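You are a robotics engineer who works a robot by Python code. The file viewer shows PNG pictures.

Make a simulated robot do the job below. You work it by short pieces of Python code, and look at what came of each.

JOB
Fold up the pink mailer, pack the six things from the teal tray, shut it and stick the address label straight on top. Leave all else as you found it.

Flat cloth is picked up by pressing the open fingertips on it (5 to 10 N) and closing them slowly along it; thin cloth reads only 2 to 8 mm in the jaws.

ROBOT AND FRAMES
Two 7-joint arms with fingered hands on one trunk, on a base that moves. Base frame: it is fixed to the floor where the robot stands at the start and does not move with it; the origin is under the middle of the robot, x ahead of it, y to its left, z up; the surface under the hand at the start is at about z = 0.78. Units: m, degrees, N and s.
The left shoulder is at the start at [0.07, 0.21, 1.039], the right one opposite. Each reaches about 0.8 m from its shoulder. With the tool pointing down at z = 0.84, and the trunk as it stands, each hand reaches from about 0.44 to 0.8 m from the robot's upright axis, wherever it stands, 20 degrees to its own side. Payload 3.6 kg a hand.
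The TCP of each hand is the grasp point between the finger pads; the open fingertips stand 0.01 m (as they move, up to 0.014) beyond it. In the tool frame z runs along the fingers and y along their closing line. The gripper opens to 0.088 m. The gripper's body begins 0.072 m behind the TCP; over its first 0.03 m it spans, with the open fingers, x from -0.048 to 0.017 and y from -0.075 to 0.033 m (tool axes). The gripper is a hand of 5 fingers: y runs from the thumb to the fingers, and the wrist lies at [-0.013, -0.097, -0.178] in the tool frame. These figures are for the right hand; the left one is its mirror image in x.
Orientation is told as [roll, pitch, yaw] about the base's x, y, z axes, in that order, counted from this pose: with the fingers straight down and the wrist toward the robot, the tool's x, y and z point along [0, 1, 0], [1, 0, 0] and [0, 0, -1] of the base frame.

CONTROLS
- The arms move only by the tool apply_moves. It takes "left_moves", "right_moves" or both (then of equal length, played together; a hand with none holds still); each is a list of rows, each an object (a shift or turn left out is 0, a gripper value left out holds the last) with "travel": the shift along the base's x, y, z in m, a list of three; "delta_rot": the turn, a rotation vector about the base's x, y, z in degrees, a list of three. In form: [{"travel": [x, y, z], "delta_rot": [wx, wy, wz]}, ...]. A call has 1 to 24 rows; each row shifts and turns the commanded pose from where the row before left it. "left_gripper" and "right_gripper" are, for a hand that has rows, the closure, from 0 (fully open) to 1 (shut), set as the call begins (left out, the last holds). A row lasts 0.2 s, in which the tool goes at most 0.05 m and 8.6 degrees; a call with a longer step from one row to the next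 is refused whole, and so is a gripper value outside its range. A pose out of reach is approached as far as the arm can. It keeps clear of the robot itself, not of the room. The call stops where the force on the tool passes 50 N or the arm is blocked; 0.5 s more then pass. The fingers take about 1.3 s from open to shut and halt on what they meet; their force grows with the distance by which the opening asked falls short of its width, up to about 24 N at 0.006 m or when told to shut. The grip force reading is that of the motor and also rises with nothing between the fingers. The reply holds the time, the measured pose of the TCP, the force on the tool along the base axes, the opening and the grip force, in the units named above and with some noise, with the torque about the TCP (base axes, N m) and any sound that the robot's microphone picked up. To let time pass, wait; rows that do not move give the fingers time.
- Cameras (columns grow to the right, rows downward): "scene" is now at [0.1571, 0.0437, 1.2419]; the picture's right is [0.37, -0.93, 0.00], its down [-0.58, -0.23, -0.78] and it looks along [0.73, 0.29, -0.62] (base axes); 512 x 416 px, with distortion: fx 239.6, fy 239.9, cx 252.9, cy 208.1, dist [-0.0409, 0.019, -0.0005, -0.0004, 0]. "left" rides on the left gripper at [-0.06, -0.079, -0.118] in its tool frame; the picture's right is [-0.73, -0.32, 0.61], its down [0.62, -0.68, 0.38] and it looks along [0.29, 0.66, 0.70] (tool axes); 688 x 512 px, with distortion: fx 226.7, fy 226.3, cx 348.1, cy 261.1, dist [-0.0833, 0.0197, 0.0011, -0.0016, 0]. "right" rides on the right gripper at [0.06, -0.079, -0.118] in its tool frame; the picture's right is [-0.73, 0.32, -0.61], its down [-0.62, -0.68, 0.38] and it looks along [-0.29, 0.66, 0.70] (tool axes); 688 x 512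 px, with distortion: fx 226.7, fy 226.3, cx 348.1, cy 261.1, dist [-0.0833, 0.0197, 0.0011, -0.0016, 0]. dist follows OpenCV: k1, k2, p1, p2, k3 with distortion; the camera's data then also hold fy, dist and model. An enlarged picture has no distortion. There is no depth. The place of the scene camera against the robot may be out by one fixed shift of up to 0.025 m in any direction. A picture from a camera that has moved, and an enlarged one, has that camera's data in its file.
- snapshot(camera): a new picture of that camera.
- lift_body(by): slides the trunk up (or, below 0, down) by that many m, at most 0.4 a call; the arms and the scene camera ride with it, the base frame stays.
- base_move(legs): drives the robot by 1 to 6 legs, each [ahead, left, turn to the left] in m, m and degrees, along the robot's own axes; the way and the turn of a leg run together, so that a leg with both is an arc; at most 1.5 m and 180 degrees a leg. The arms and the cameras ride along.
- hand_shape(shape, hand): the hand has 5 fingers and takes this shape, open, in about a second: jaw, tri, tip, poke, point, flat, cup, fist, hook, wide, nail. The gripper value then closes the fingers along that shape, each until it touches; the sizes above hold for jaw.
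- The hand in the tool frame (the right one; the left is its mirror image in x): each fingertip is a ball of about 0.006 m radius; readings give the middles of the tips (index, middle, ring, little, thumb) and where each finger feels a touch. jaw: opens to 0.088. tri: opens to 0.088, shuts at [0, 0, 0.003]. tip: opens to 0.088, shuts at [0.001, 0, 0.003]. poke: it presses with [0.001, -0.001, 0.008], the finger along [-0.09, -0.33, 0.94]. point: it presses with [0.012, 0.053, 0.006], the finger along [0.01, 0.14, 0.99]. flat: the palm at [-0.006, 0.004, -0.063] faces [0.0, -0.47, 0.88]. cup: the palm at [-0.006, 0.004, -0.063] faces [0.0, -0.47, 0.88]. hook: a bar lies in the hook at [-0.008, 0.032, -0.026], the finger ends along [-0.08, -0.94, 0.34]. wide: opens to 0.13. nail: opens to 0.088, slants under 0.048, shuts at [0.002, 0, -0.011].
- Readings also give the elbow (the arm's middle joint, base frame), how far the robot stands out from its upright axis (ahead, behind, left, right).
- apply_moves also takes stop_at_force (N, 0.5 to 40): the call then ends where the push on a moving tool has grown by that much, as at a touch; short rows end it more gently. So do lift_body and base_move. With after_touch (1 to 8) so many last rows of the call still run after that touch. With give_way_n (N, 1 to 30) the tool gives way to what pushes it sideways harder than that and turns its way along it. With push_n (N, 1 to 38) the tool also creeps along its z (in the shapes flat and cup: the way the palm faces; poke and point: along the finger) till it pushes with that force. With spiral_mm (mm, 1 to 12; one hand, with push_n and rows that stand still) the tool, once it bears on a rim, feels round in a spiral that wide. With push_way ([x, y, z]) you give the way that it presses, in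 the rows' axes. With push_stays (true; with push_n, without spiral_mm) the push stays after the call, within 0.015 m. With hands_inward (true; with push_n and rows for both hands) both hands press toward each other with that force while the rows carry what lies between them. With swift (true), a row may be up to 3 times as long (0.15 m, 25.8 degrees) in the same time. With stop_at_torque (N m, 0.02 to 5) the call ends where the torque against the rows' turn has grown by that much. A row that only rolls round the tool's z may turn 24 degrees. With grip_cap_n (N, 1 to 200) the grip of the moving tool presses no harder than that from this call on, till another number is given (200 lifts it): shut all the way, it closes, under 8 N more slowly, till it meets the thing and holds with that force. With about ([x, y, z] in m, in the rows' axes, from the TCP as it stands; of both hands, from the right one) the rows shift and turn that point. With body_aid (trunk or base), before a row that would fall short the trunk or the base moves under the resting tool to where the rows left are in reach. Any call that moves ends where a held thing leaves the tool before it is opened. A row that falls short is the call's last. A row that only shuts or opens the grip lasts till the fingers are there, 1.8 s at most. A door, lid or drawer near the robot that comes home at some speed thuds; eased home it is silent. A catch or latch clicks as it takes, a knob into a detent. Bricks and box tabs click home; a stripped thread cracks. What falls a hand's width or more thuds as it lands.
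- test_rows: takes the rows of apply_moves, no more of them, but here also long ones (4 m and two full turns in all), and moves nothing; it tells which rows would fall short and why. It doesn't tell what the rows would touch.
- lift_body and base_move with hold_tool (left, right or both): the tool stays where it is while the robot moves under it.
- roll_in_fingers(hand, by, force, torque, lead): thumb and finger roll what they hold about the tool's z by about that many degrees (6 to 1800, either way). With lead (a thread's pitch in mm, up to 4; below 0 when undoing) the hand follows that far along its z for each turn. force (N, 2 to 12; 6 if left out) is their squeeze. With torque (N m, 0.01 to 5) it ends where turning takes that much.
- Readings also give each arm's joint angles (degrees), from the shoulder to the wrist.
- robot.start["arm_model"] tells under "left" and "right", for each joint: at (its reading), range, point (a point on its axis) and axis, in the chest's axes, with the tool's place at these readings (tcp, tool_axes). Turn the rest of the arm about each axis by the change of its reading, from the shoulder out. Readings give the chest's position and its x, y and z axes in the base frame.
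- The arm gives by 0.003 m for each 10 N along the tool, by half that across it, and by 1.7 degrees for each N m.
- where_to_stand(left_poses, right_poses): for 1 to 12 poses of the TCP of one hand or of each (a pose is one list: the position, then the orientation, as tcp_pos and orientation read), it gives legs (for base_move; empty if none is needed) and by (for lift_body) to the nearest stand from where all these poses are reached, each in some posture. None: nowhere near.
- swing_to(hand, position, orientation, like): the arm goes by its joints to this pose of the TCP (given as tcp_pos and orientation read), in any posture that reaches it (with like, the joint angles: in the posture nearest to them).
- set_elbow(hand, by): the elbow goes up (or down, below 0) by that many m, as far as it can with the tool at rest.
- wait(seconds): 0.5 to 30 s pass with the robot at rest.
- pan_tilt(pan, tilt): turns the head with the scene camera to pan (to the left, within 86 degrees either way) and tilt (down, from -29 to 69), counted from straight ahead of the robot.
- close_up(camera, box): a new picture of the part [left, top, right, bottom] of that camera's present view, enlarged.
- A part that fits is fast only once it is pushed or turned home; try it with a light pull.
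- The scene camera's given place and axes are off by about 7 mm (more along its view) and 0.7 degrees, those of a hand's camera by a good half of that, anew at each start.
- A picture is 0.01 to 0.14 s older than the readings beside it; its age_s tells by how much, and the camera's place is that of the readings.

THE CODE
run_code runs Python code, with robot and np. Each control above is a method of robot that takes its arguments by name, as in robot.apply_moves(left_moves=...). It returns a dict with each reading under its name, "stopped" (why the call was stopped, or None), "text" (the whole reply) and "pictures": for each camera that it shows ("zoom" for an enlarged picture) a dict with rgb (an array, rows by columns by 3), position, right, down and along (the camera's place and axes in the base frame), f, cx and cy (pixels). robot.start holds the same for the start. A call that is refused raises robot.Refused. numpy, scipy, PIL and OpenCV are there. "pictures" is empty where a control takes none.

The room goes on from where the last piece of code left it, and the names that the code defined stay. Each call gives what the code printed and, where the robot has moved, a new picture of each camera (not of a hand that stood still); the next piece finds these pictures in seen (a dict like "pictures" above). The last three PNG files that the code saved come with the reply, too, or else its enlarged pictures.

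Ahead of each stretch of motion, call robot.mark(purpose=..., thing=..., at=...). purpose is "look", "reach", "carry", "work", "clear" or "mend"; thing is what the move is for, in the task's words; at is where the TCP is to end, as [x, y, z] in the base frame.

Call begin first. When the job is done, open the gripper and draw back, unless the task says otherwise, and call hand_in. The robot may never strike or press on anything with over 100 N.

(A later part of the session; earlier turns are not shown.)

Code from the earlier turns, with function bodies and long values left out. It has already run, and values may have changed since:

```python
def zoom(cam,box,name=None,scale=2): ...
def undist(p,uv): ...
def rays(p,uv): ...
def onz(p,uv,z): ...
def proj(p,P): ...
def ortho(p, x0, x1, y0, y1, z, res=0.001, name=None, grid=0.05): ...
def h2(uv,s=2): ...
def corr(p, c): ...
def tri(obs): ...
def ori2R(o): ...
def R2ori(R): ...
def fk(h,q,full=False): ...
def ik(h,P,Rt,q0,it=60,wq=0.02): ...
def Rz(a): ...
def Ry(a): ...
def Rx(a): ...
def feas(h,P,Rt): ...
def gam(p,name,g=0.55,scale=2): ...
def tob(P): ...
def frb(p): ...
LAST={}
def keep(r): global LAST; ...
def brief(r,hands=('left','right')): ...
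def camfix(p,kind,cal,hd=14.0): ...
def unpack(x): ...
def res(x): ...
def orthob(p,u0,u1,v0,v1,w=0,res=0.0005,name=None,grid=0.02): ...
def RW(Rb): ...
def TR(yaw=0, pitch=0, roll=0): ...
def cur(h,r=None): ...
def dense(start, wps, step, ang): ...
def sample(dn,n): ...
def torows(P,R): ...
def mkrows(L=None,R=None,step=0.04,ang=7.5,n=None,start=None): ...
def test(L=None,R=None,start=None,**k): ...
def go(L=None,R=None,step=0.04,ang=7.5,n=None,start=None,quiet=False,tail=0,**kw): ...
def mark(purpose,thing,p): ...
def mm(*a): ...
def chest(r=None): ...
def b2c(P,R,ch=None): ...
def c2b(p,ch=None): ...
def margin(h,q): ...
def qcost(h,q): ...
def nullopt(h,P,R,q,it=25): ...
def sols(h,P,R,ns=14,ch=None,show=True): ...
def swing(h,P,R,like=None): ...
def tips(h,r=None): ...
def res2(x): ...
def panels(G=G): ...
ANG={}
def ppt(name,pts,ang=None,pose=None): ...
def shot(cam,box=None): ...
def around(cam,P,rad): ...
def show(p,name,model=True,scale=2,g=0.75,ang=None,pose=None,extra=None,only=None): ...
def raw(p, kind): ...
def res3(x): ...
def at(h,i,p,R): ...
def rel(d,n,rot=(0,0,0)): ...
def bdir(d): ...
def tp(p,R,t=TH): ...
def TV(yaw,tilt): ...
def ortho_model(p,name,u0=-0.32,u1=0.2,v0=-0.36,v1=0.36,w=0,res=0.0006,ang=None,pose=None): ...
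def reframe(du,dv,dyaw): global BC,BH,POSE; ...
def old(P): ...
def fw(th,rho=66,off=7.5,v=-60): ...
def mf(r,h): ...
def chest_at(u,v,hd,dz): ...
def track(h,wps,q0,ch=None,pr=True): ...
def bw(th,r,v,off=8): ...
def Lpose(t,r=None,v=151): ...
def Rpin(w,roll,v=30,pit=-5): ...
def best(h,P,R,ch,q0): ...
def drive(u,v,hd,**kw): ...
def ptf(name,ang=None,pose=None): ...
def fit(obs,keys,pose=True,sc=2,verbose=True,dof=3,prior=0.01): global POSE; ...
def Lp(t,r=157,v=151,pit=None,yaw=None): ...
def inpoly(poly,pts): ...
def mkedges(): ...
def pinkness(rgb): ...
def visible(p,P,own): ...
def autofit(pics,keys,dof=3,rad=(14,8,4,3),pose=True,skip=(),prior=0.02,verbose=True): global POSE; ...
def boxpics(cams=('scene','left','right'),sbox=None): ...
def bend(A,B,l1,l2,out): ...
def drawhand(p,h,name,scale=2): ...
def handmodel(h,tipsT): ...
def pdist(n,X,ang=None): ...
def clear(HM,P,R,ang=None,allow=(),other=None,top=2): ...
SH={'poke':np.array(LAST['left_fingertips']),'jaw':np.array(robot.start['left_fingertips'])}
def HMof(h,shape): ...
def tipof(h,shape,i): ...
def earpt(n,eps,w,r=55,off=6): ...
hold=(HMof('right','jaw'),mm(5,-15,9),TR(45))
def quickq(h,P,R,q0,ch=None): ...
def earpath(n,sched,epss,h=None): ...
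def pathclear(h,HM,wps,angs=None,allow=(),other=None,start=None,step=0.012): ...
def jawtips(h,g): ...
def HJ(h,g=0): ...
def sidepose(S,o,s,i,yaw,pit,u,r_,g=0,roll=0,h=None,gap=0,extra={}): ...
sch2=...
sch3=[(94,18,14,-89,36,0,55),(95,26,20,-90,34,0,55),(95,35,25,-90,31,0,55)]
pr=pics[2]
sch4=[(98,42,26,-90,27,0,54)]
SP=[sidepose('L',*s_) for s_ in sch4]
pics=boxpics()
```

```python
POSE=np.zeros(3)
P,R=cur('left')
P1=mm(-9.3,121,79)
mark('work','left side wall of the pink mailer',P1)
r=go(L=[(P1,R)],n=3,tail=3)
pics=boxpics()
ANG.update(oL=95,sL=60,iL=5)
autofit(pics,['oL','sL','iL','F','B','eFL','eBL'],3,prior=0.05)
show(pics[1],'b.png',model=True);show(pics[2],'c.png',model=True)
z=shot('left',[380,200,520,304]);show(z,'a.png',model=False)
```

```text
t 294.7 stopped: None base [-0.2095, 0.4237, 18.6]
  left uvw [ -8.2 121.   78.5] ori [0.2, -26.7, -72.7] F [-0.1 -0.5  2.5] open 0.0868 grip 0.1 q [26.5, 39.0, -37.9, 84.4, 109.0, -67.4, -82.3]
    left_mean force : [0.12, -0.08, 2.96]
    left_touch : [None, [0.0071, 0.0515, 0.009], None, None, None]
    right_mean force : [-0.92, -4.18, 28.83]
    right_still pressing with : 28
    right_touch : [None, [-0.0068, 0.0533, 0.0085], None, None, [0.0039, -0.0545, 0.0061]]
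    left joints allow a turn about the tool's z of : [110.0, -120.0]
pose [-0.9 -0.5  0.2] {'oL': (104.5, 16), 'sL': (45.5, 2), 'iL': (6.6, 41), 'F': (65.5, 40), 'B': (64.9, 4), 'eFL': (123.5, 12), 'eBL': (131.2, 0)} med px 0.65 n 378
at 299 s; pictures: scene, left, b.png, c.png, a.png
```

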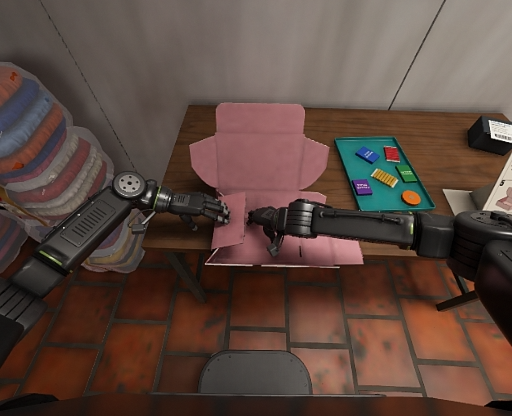

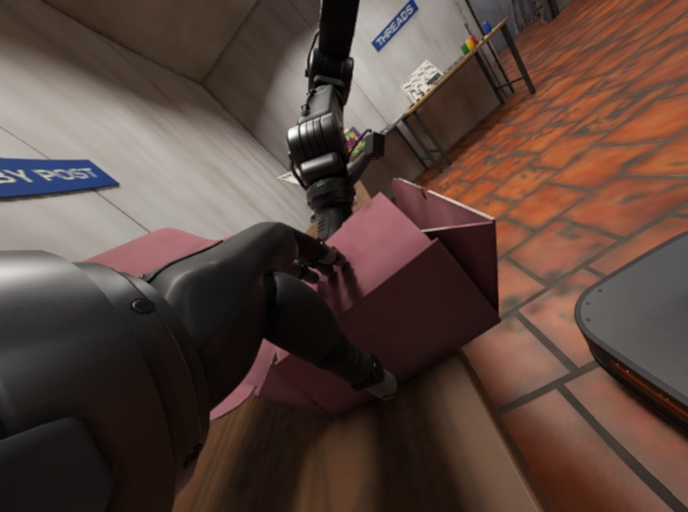

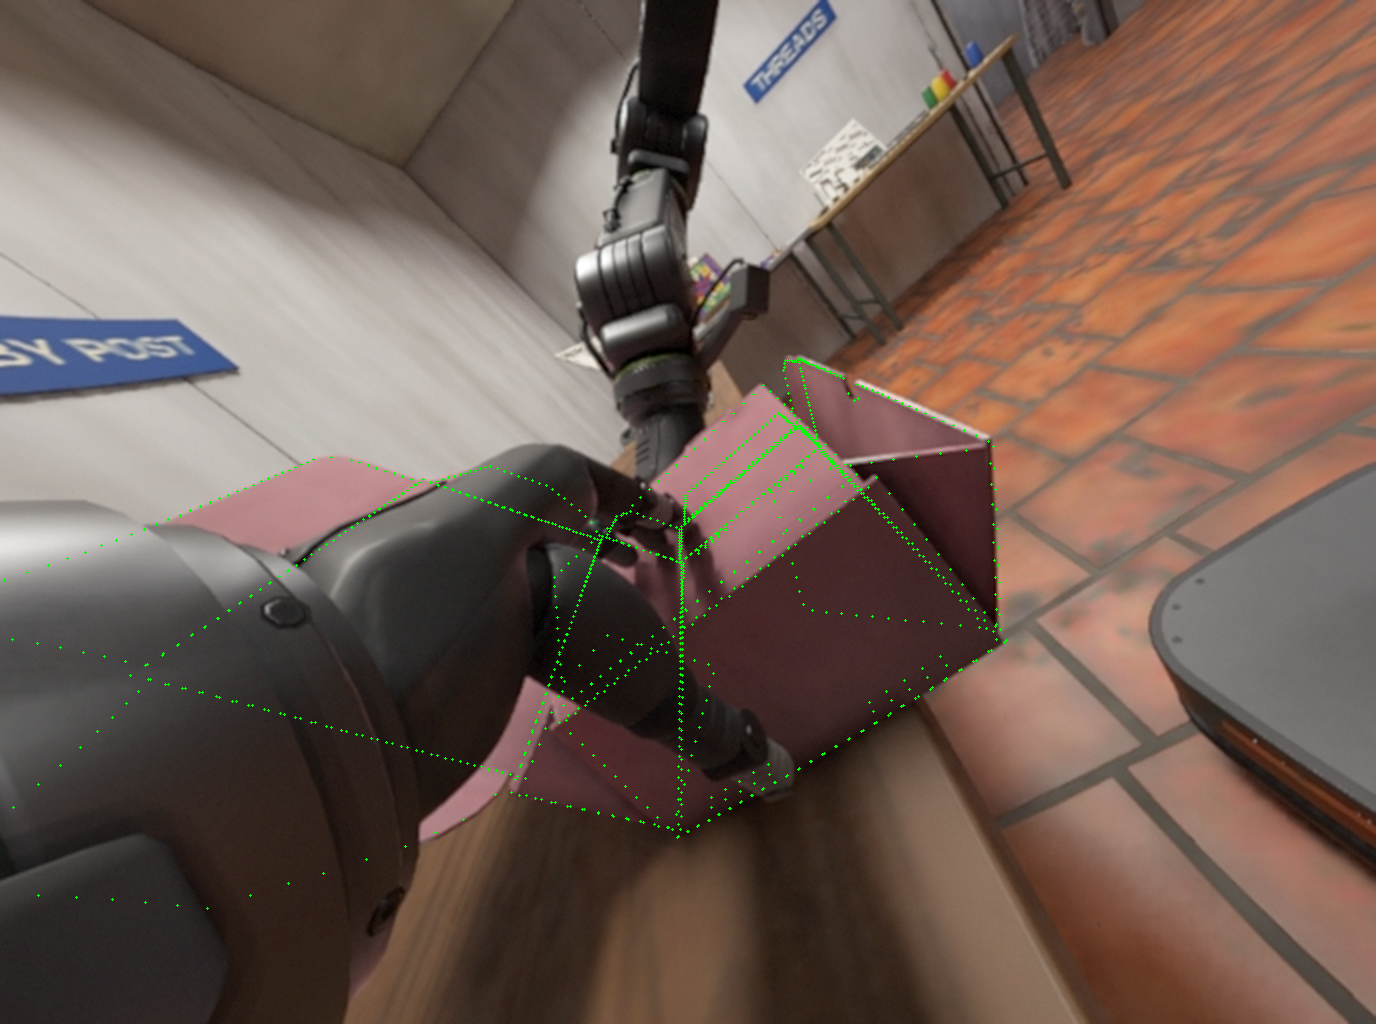

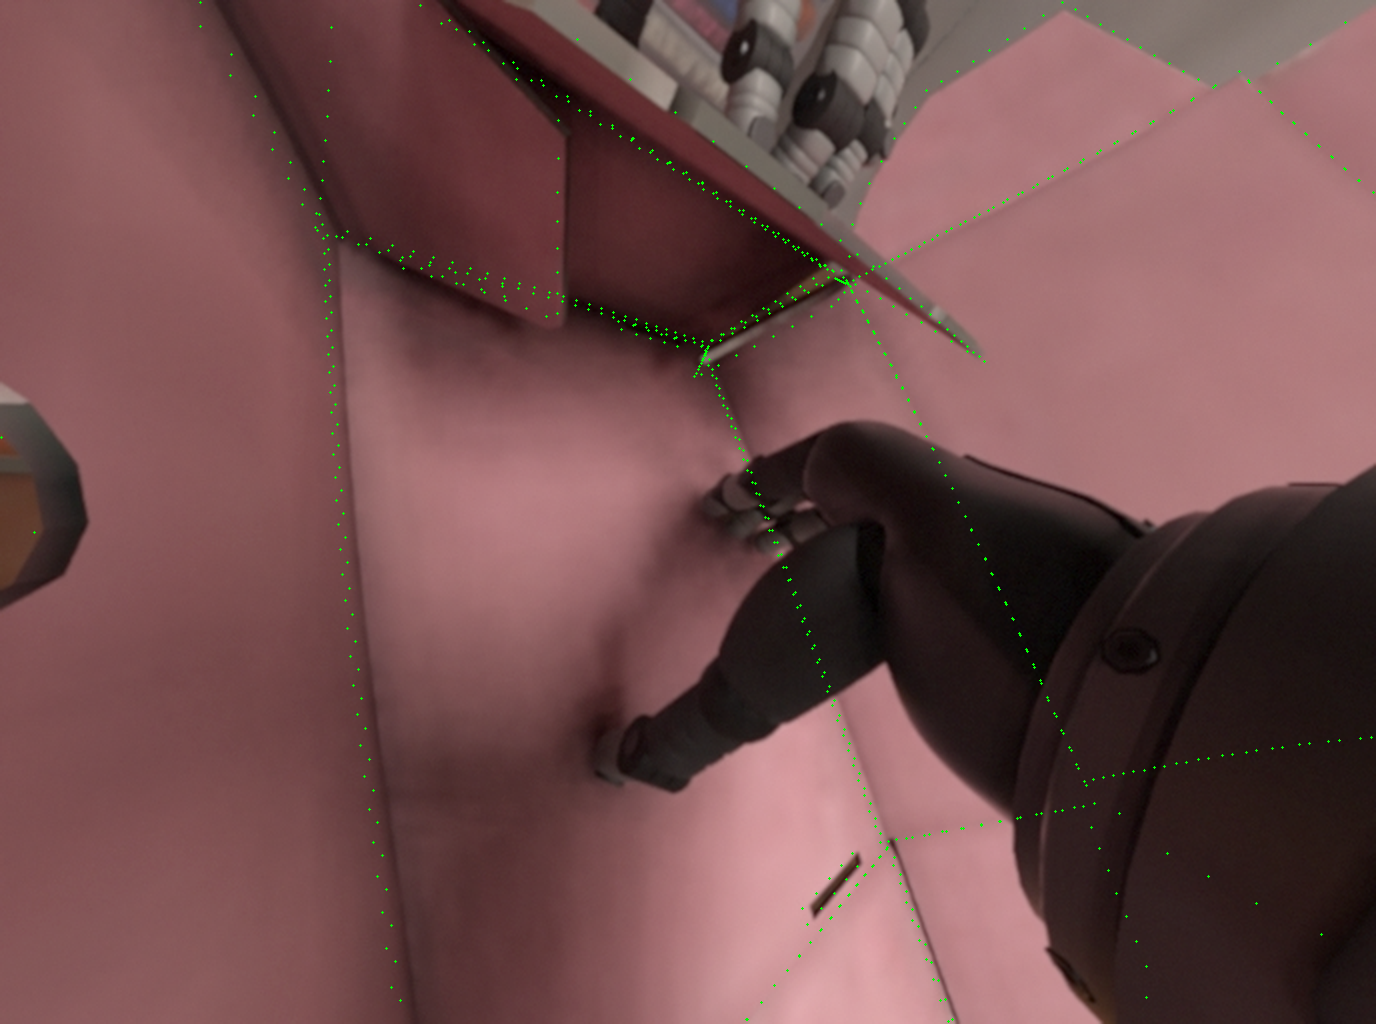

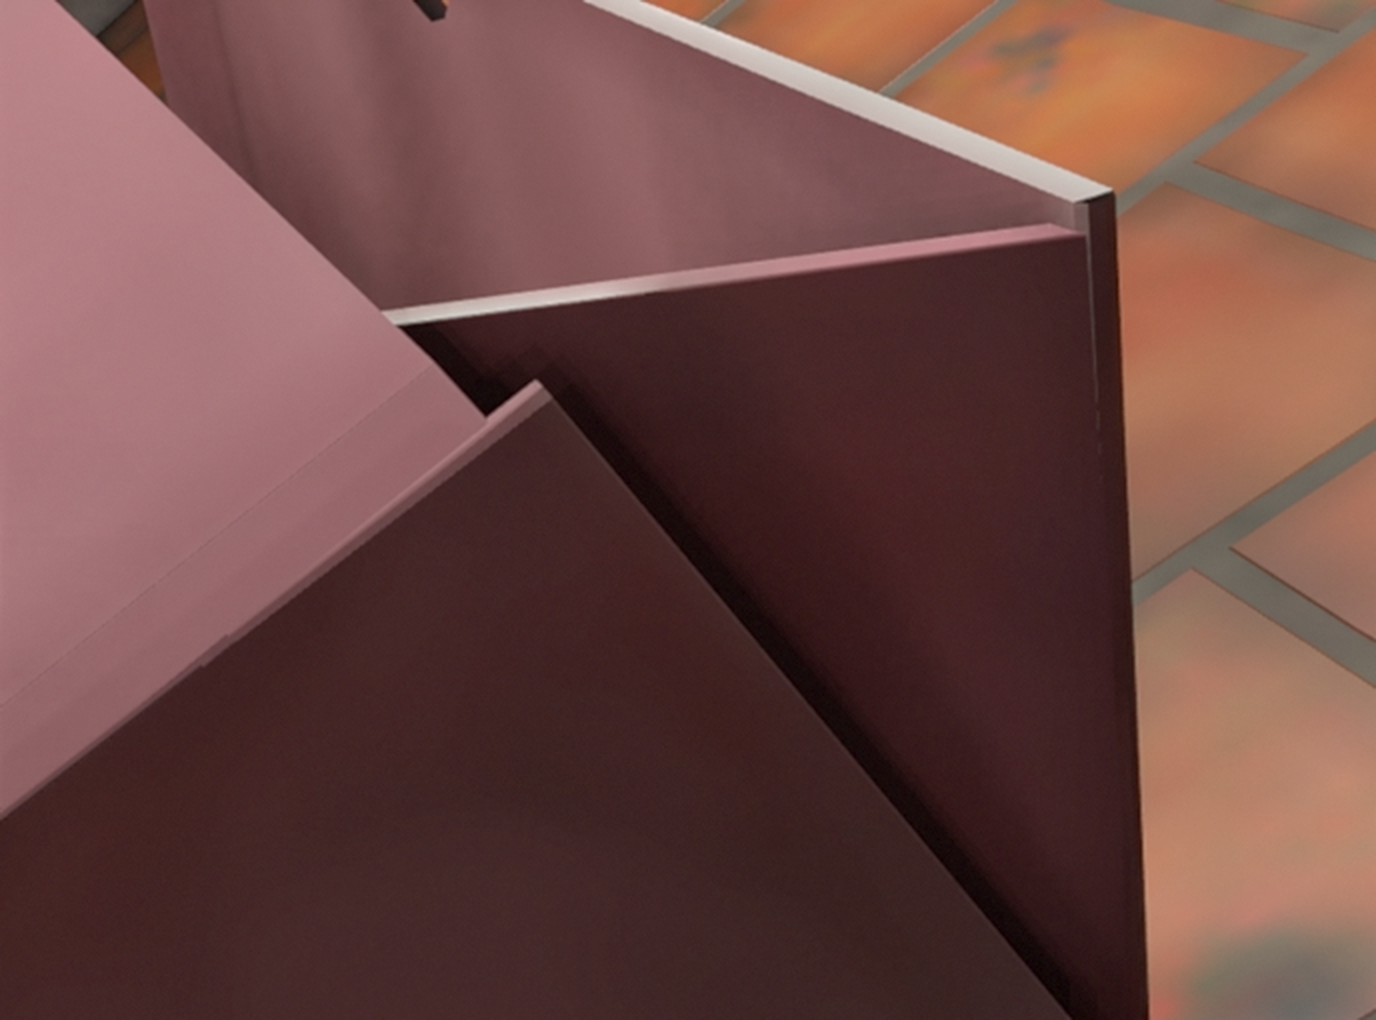

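```python
POSE=np.zeros(3)
sch5=[(97,26,10,-90,31,0,52),(92,14,8,-86,36,-3,54),(75,10,7,-76,39,-12,55),(60,10,6,-66,41,-22,55),(46,8,5,-58,42,-28,55)]
SP=[sidepose('L',*s_) for s_ in sch5]
for s_ in SP: print((s_[0]*1000).round(0))
test(L=[s_[:2] for s_ in SP])
mark('mend','left side wall of the pink mailer',SP[-1][0])
r=go(L=[s_[:2] for s_ in SP],step=0.025,ang=6,tail=1)
pics=boxpics()
ANG.update(oL=50,sL=8,iL=2,eFL=88,eBL=88,F=67,B=67)
autofit(pics,['oL','sL','iL','F','B','eFL','eBL'],3,prior=0.05)
show(pics[0],'a.png',model=True);show(pics[1],'b.png',model=True);show(pics[2],'c.png',model=True)
```

```text
[ -9. 127. 101.]
[-15. 148. 108.]
[-30. 192. 106.]
[-46. 225.  92.]
[-56. 252.  69.]
every row is in reach
left fingertips at the last pose, as now bent (base frame): [[0.128, 0.765, 0.881], [0.138, 0.775, 0.882], [0.146, 0.787, 0.884], [0.145, 0.806, 0.894], [0.074, 0.818, 0.817]]
t 303.1 stopped: None base [-0.2095, 0.4237, 18.6]
  left uvw [-56.8 251.5  67. ] ori [-0.3, -41.8, -40.6] F [-0.6  0.6 -0.4] open 0.0869 grip 0.1 q [-13.0, 48.0, -6.9, 92.9, 134.6, -50.6, -101.4]
    right_still pressing with : 28
    right_touch : [None, [-0.0066, 0.0528, 0.009], None, None, [0.0025, -0.0543, 0.006]]
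    left joints allow a turn about the tool's z of : [120.0, -90.0]
pose [-0.5 -0.5  0.3] {'oL': (58.4, 33), 'sL': (11.5, 3), 'iL': (18.5, 36), 'F': (66.8, 24), 'B': (64.7, 1), 'eFL': (85.9, 17), 'eBL': (87.1, 33)} med px 0.65 n 486
at 305 s; pictures: scene, left, a.png, b.png, c.png
```

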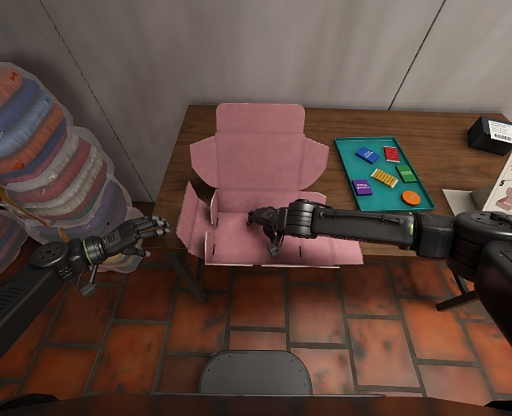

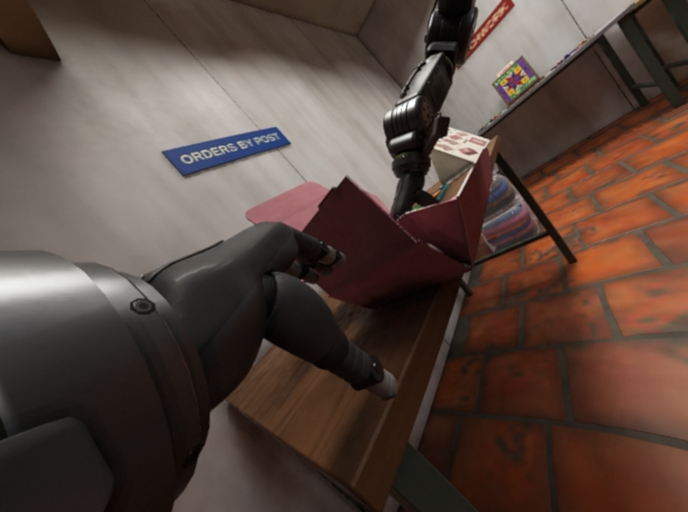

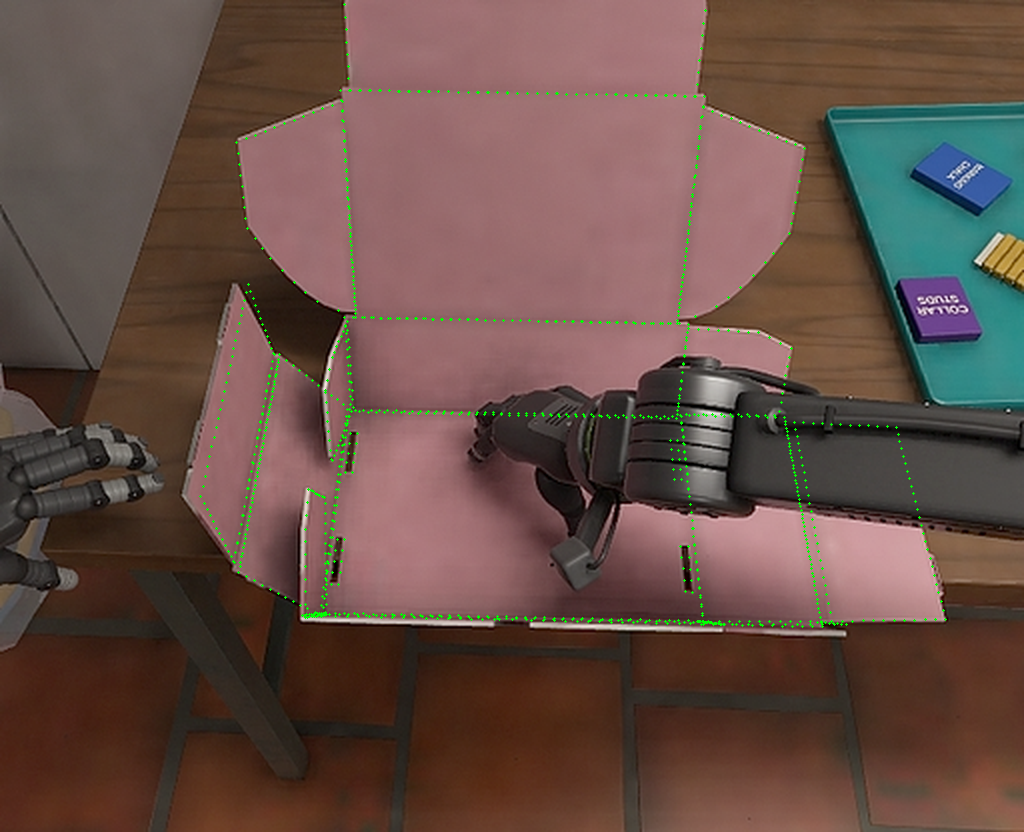

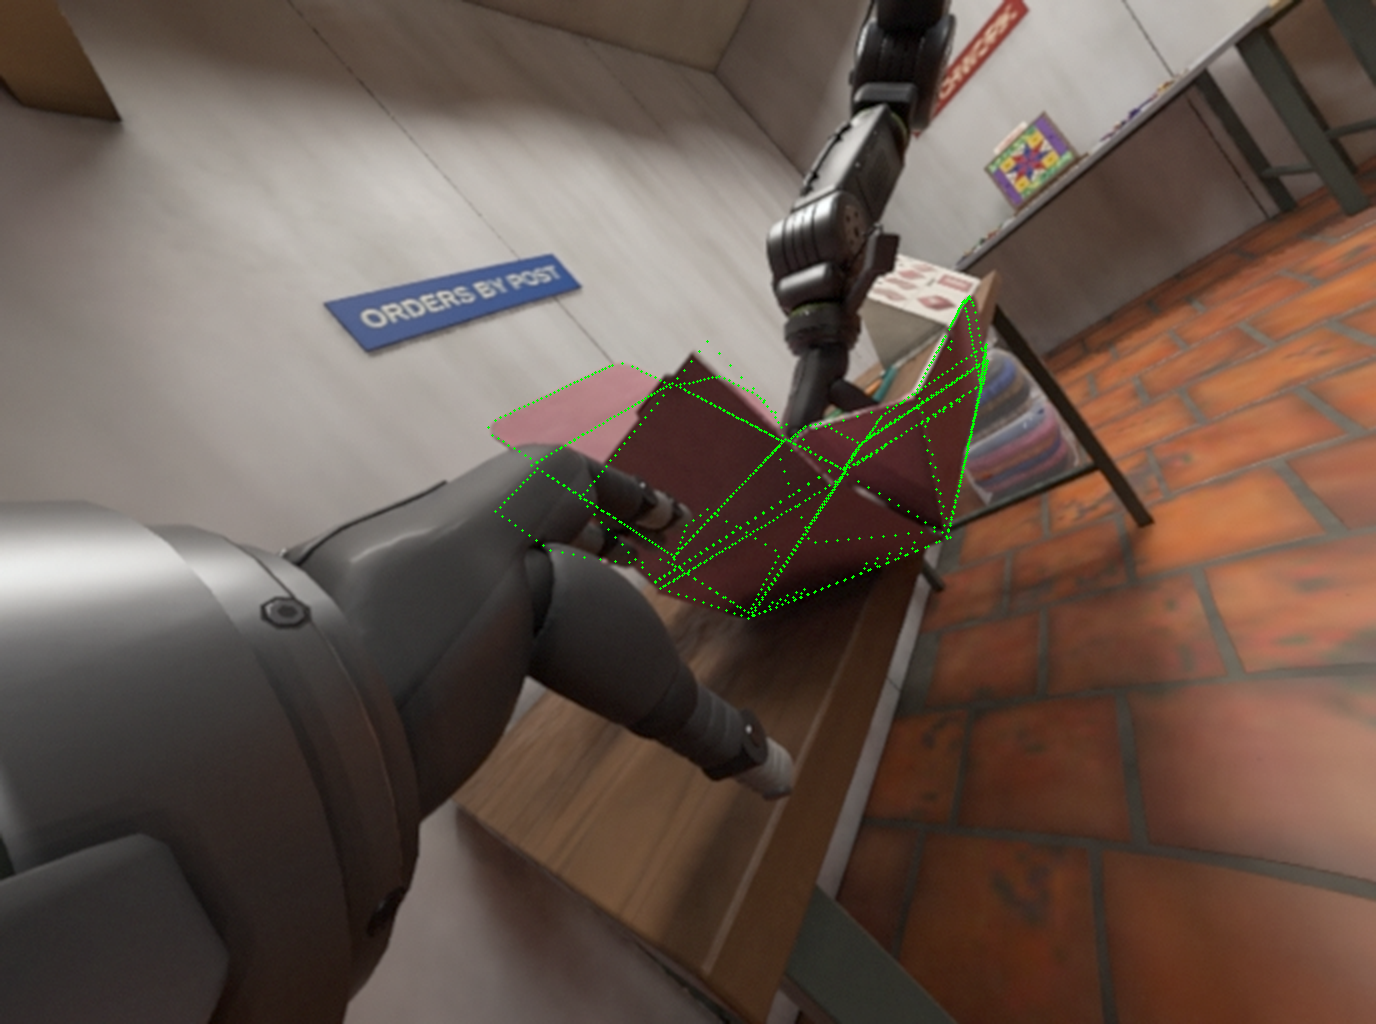

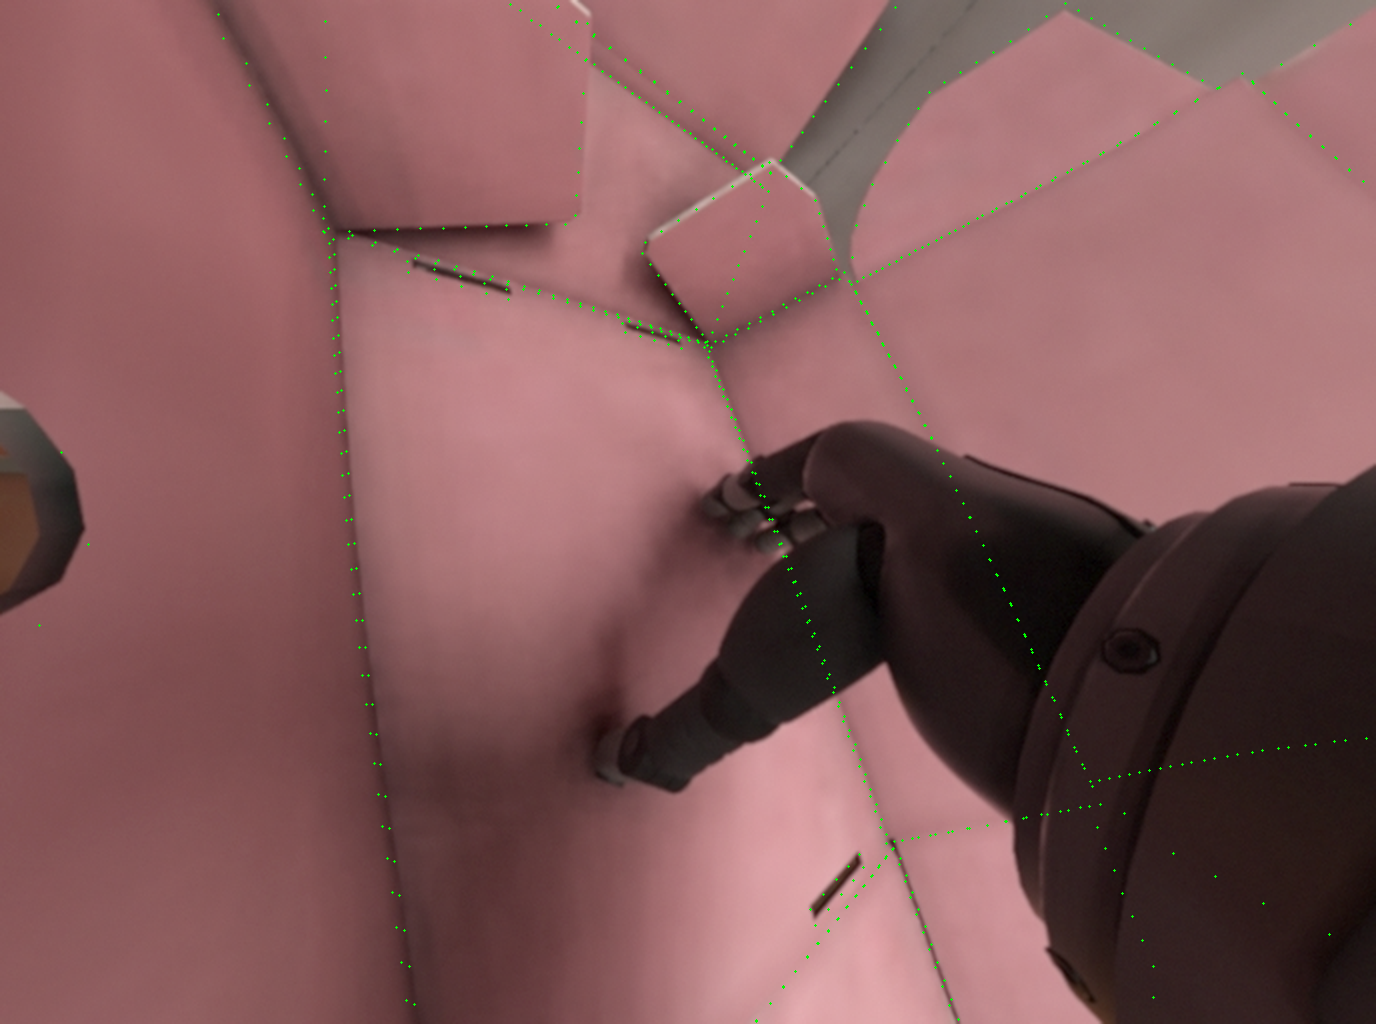

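```python
ANG.update(oL=58.4,sL=14,iL=6);POSE=np.zeros(3)
Rf=TR(80,22)
W=[(mm(5,-13,35),TR(50,3)),(mm(-15,0,68),TR(68,14)),(mm(-40,28,74),Rf)]
print(pathclear('right',HJ('right'),W,start=(mm(5,-13,25),TR(47,1))))
test(R=W)
mark('reach','left ears of the pink mailer',W[-1][0])
r=go(R=W,step=0.035,ang=7)
r=keep(robot.hand_shape(shape='flat',hand='right'));brief(r)
print(np.array(r['right_fingertips'])*1000);print((tips('right')*1000).round(1))
pics=boxpics()
autofit(pics,['oL','sL','iL','F','B','eFL','eBL'],3,prior=0.05)
show(pics[0],'a.png',model=True);show(pics[1],'b.png',model=False);show(pics[2],'c.png',model=True)
```

```text
[((17, 't4', 'base'), (np.float64(5.0), np.float64(-13.0), np.float64(25.0))), ((24, 't4', 'base'), (np.float64(5.0), np.float64(-13.0), np.float64(33.0))), ((28, 't4', 'base'), (np.float64(3.0), np.float64(-12.0), np.float64(38.0)))]
every row is in reach
right fingertips at the last pose, as now bent (base frame): [[0.174, 0.63, 0.859], [0.187, 0.633, 0.858], [0.201, 0.633, 0.86], [0.215, 0.628, 0.875], [0.189, 0.538, 0.826]]
t 309.3 stopped: None base [-0.2095, 0.4237, 18.6]
  right uvw [-40.6  27.5  61.9] ori [0.5, -20.4, 97.2] F [-0.7 -0.4 -0.9] open 0.0826 grip 0.0 q [77.3, 31.2, -121.9, 100.2, 58.9, 2.1, 10.4]
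    right joints allow a turn about the tool's z of : [0.0, -280.0]
t 310.2 stopped: None base [-0.2095, 0.4237, 18.6]
  left uvw [-56.  251.6  67. ] ori [-0.5, -41.7, -40.5] F [ 0.6 -1.  -0.1] open 0.0869 grip 0.1 q [-13.3, 48.1, -6.8, 93.2, 134.6, -50.6, -101.4]
  right uvw [-40.8  27.5  61.7] ori [0.5, -20.4, 97.2] F [-0.3 -0.4  0.6] open 0.0 grip 0.0 q [77.3, 31.2, -121.9, 100.3, 58.9, 2.1, 10.4]
[[ 10.   75.9 -14.9]
 [ -8.6  87.2 -12.7]
 [-26.   77.4 -15.3]
 [-44.7  60.  -25.7]
 [ 42.1  42.6 -38.1]]
[[-38.9  94.2 102.2]
 [-18.6 102.1 103.9]
 [ -3.2  89.2 102.8]
 [ 11.8  66.3 106.3]
 [-77.2  61.  112.6]]
pose [-0.7 -0.5  0.3] {'oL': (58.8, 37), 'sL': (14.1, 4), 'iL': (8.1, 96), 'F': (66.6, 50), 'B': (64.5, 2), 'eFL': (86.2, 24), 'eBL': (87.3, 34)} med px 0.63 n 546
at 310 s; pictures: scene, right, a.png, b.png, c.png
```

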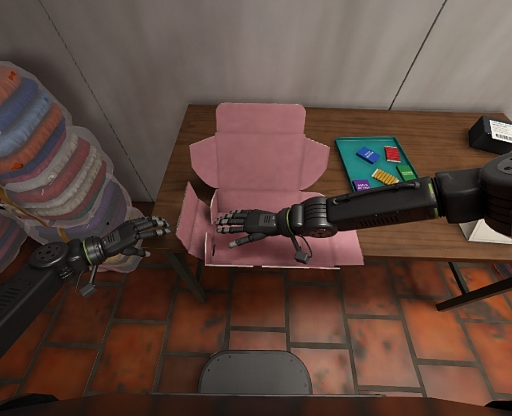

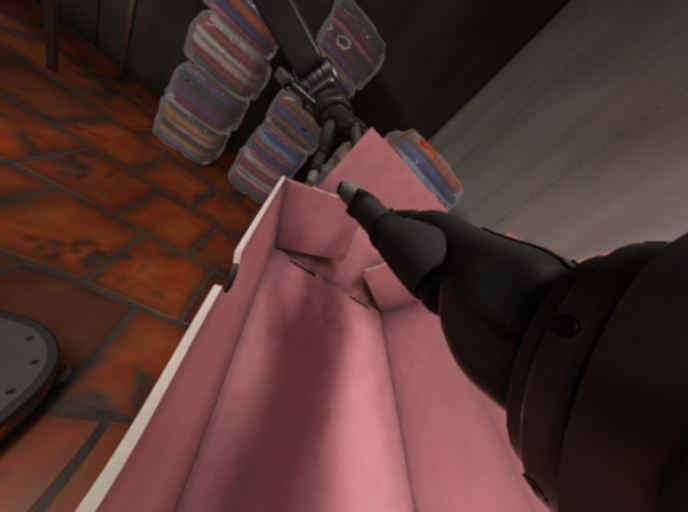

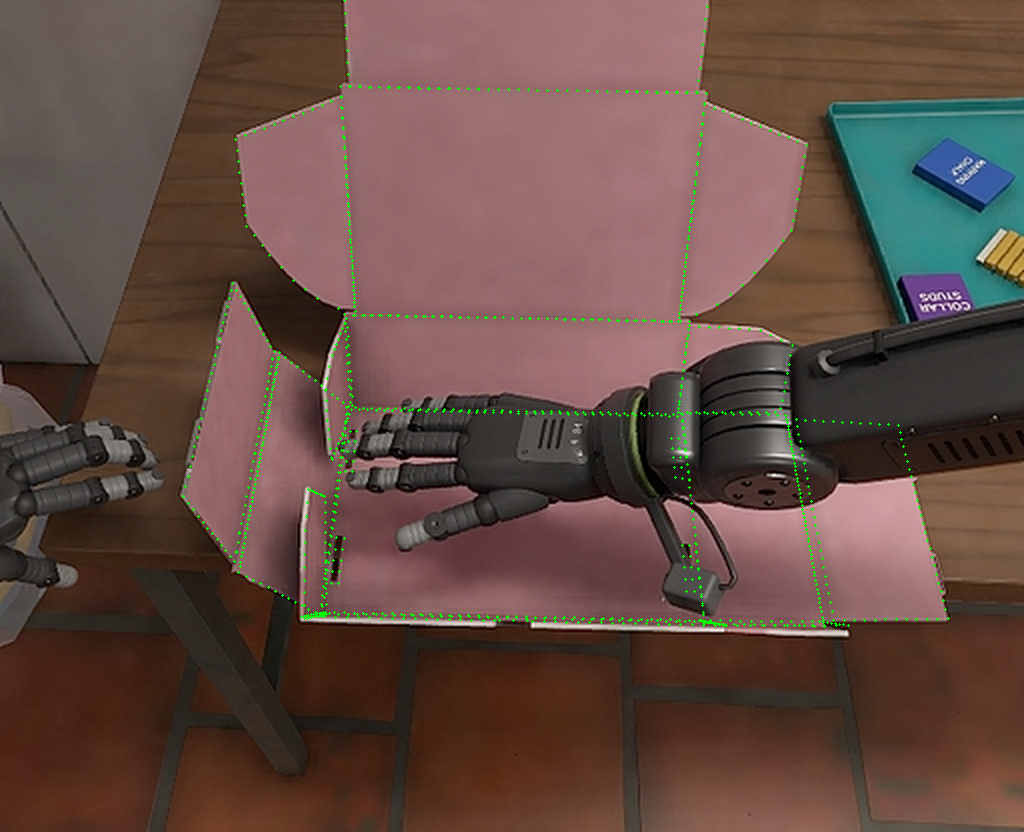

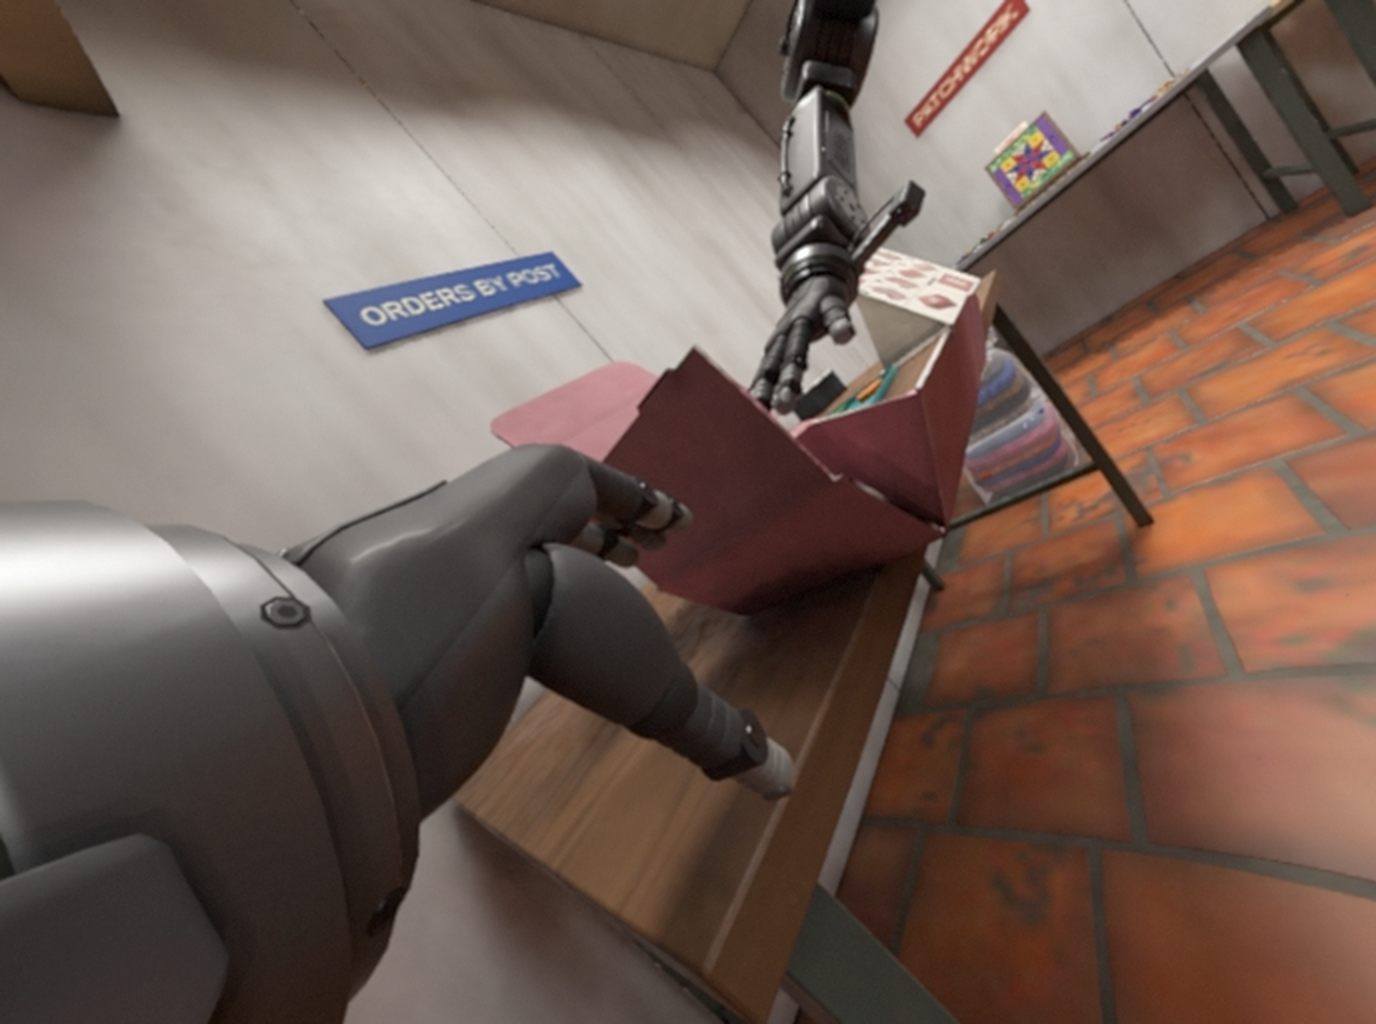

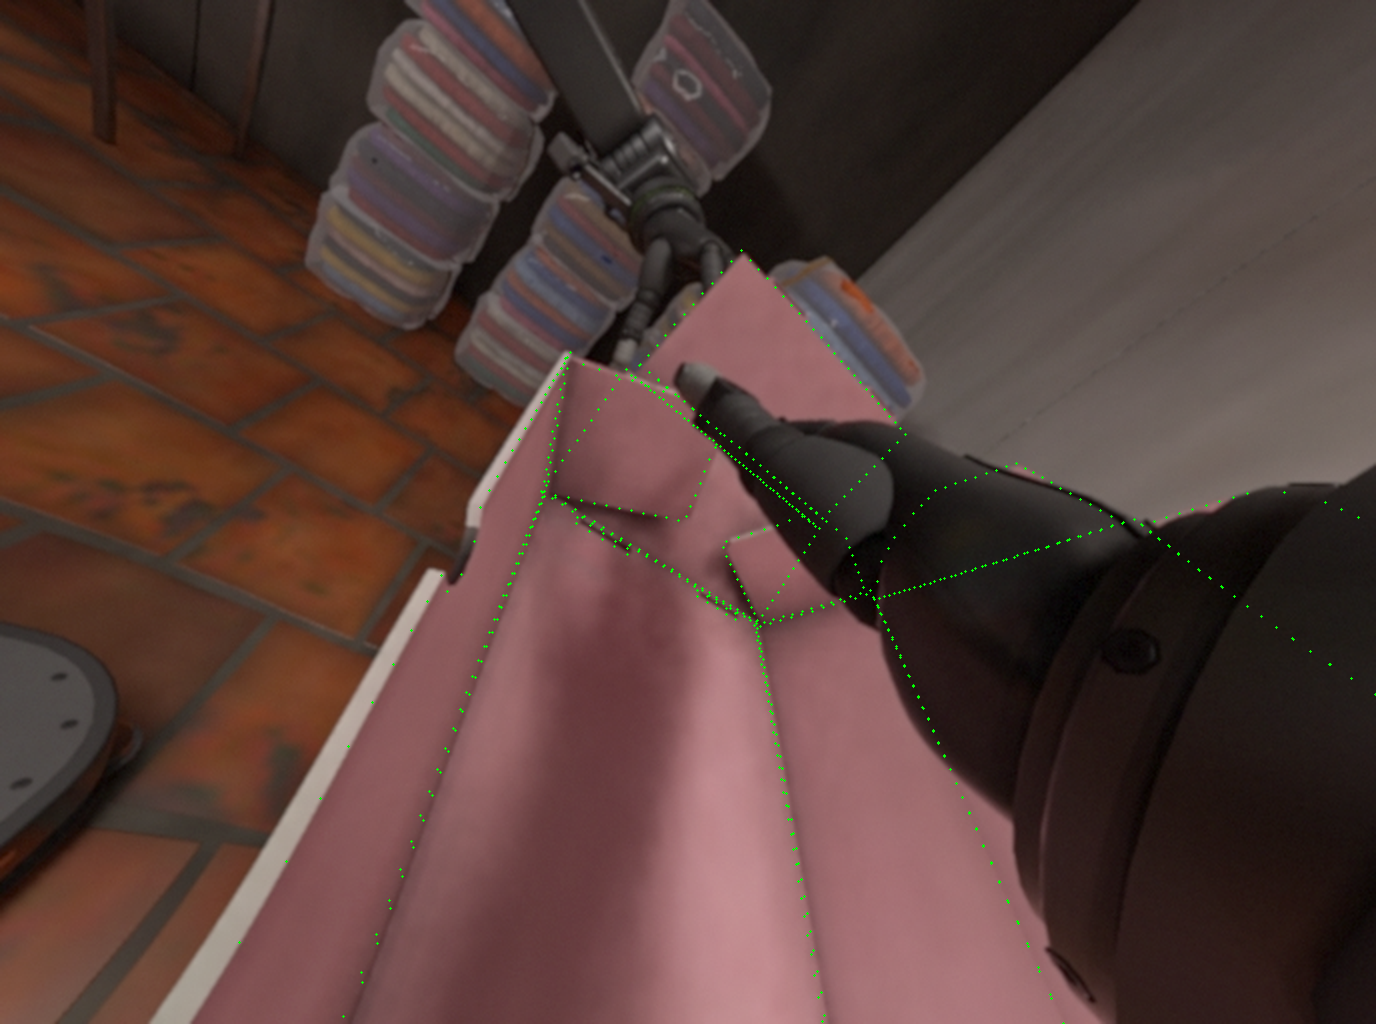

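```python
POSE=np.zeros(3);reframe(-0.5,-0.5,0.25)
SH['flat']=np.array(LAST['right_fingertips'])*[-1,1,1]
HF=HMof('right','flat');P,R=cur('right')
X=P+HF[0]@R.T/1000
z=shot('scene',[190,180,330,294]);show(z,'a.png',model=False,extra=X[np.isin(HF[2],['f0','f1','f2','f3','f4','t0','t1','t2','t3','t4'])])
z=shot('left',[330,110,480,222]);show(z,'b.png',model=False,extra=X[np.isin(HF[2],['f0','f1','f4','t0','t1','t4'])])
tm=tipof('right','flat',1)
for yaw in (58,66,74):
  for pit in (22,27,32):
    R=TR(yaw,pit);P=mm(11,123,69)-R@tm;X=P*1000+HF[0]@R.T
    a=dict(ANG);a.update(F=90,B=90,eFL=90,eBL=90,oL=86.5,iL=5)
    for s_ in range(30,95,2):
        a['sL']=s_;d=np.minimum(pdist('iL',X,a),pdist('sL',X,a))-HF[1]
        if d.min()<0:break
    q=quickq('right',P,R,np.array(LAST['right_joint angles']))
    print(yaw,pit,'s max',s_,HF[2][d.argmin()],'tips',((P+SH['flat']*[-1,1,1]@R.T)*1000).round(0)[[0,2,4]].tolist(),[c for c in clear(HF,P,R,a,top=8) if c[2] in('F','eFR','B','lid','fR')][:2],None if q is None else margin('right',q).min().round(0))
```

```text
58 22 s max 66 palm tips [[-11.0, 123.0, 67.0], [20.0, 105.0, 68.0], [-59.0, 107.0, 76.0]] [(2, 'thenar', 'F'), (41, 'wrist', 'eFR')] 44.0
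58 27 s max 72 palm tips [[-11.0, 123.0, 66.0], [21.0, 105.0, 67.0], [-59.0, 106.0, 71.0]] [(-6, 'wrist', 'F'), (24, 'wrist', 'eFR')] 47.0
58 32 s max 78 palm tips [[-10.0, 124.0, 65.0], [21.0, 106.0, 66.0], [-59.0, 106.0, 67.0]] [(-22, 'wrist', 'F'), (9, 'wrist', 'eFR')] 50.0
66 22 s max 68 palm tips [[-11.0, 120.0, 67.0], [23.0, 107.0, 68.0], [-56.0, 97.0, 76.0]] [(13, 'thenar', 'F'), (31, 'wrist', 'eFR')] 48.0
66 27 s max 74 palm tips [[-10.0, 120.0, 66.0], [23.0, 107.0, 67.0], [-56.0, 97.0, 71.0]] [(1, 'wrist', 'F'), (10, 'wrist', 'eFR')] 51.0
66 32 s max 78 palm tips [[-10.0, 121.0, 65.0], [23.0, 107.0, 66.0], [-56.0, 97.0, 67.0]] [(-20, 'wrist', 'F'), (-10, 'wrist', 'eFR')] 52.0
74 22 s max 70 palm tips [[-10.0, 117.0, 67.0], [25.0, 109.0, 68.0], [-52.0, 88.0, 76.0]] [(22, 't4', 'F'), (34, 'wrist', 'eFR')] 43.0
74 27 s max 74 palm tips [[-10.0, 117.0, 66.0], [25.0, 109.0, 67.0], [-52.0, 88.0, 71.0]] [(9, 'wrist', 'F'), (14, 'wrist', 'eFR')] 41.0
74 32 s max 80 palm tips [[-10.0, 118.0, 65.0], [25.0, 109.0, 66.0], [-52.0, 88.0, 67.0]] [(-8, 'wrist', 'F'), (-5, 'wrist', 'eFR')] 44.0
at 310 s; pictures: a.png, b.png
```

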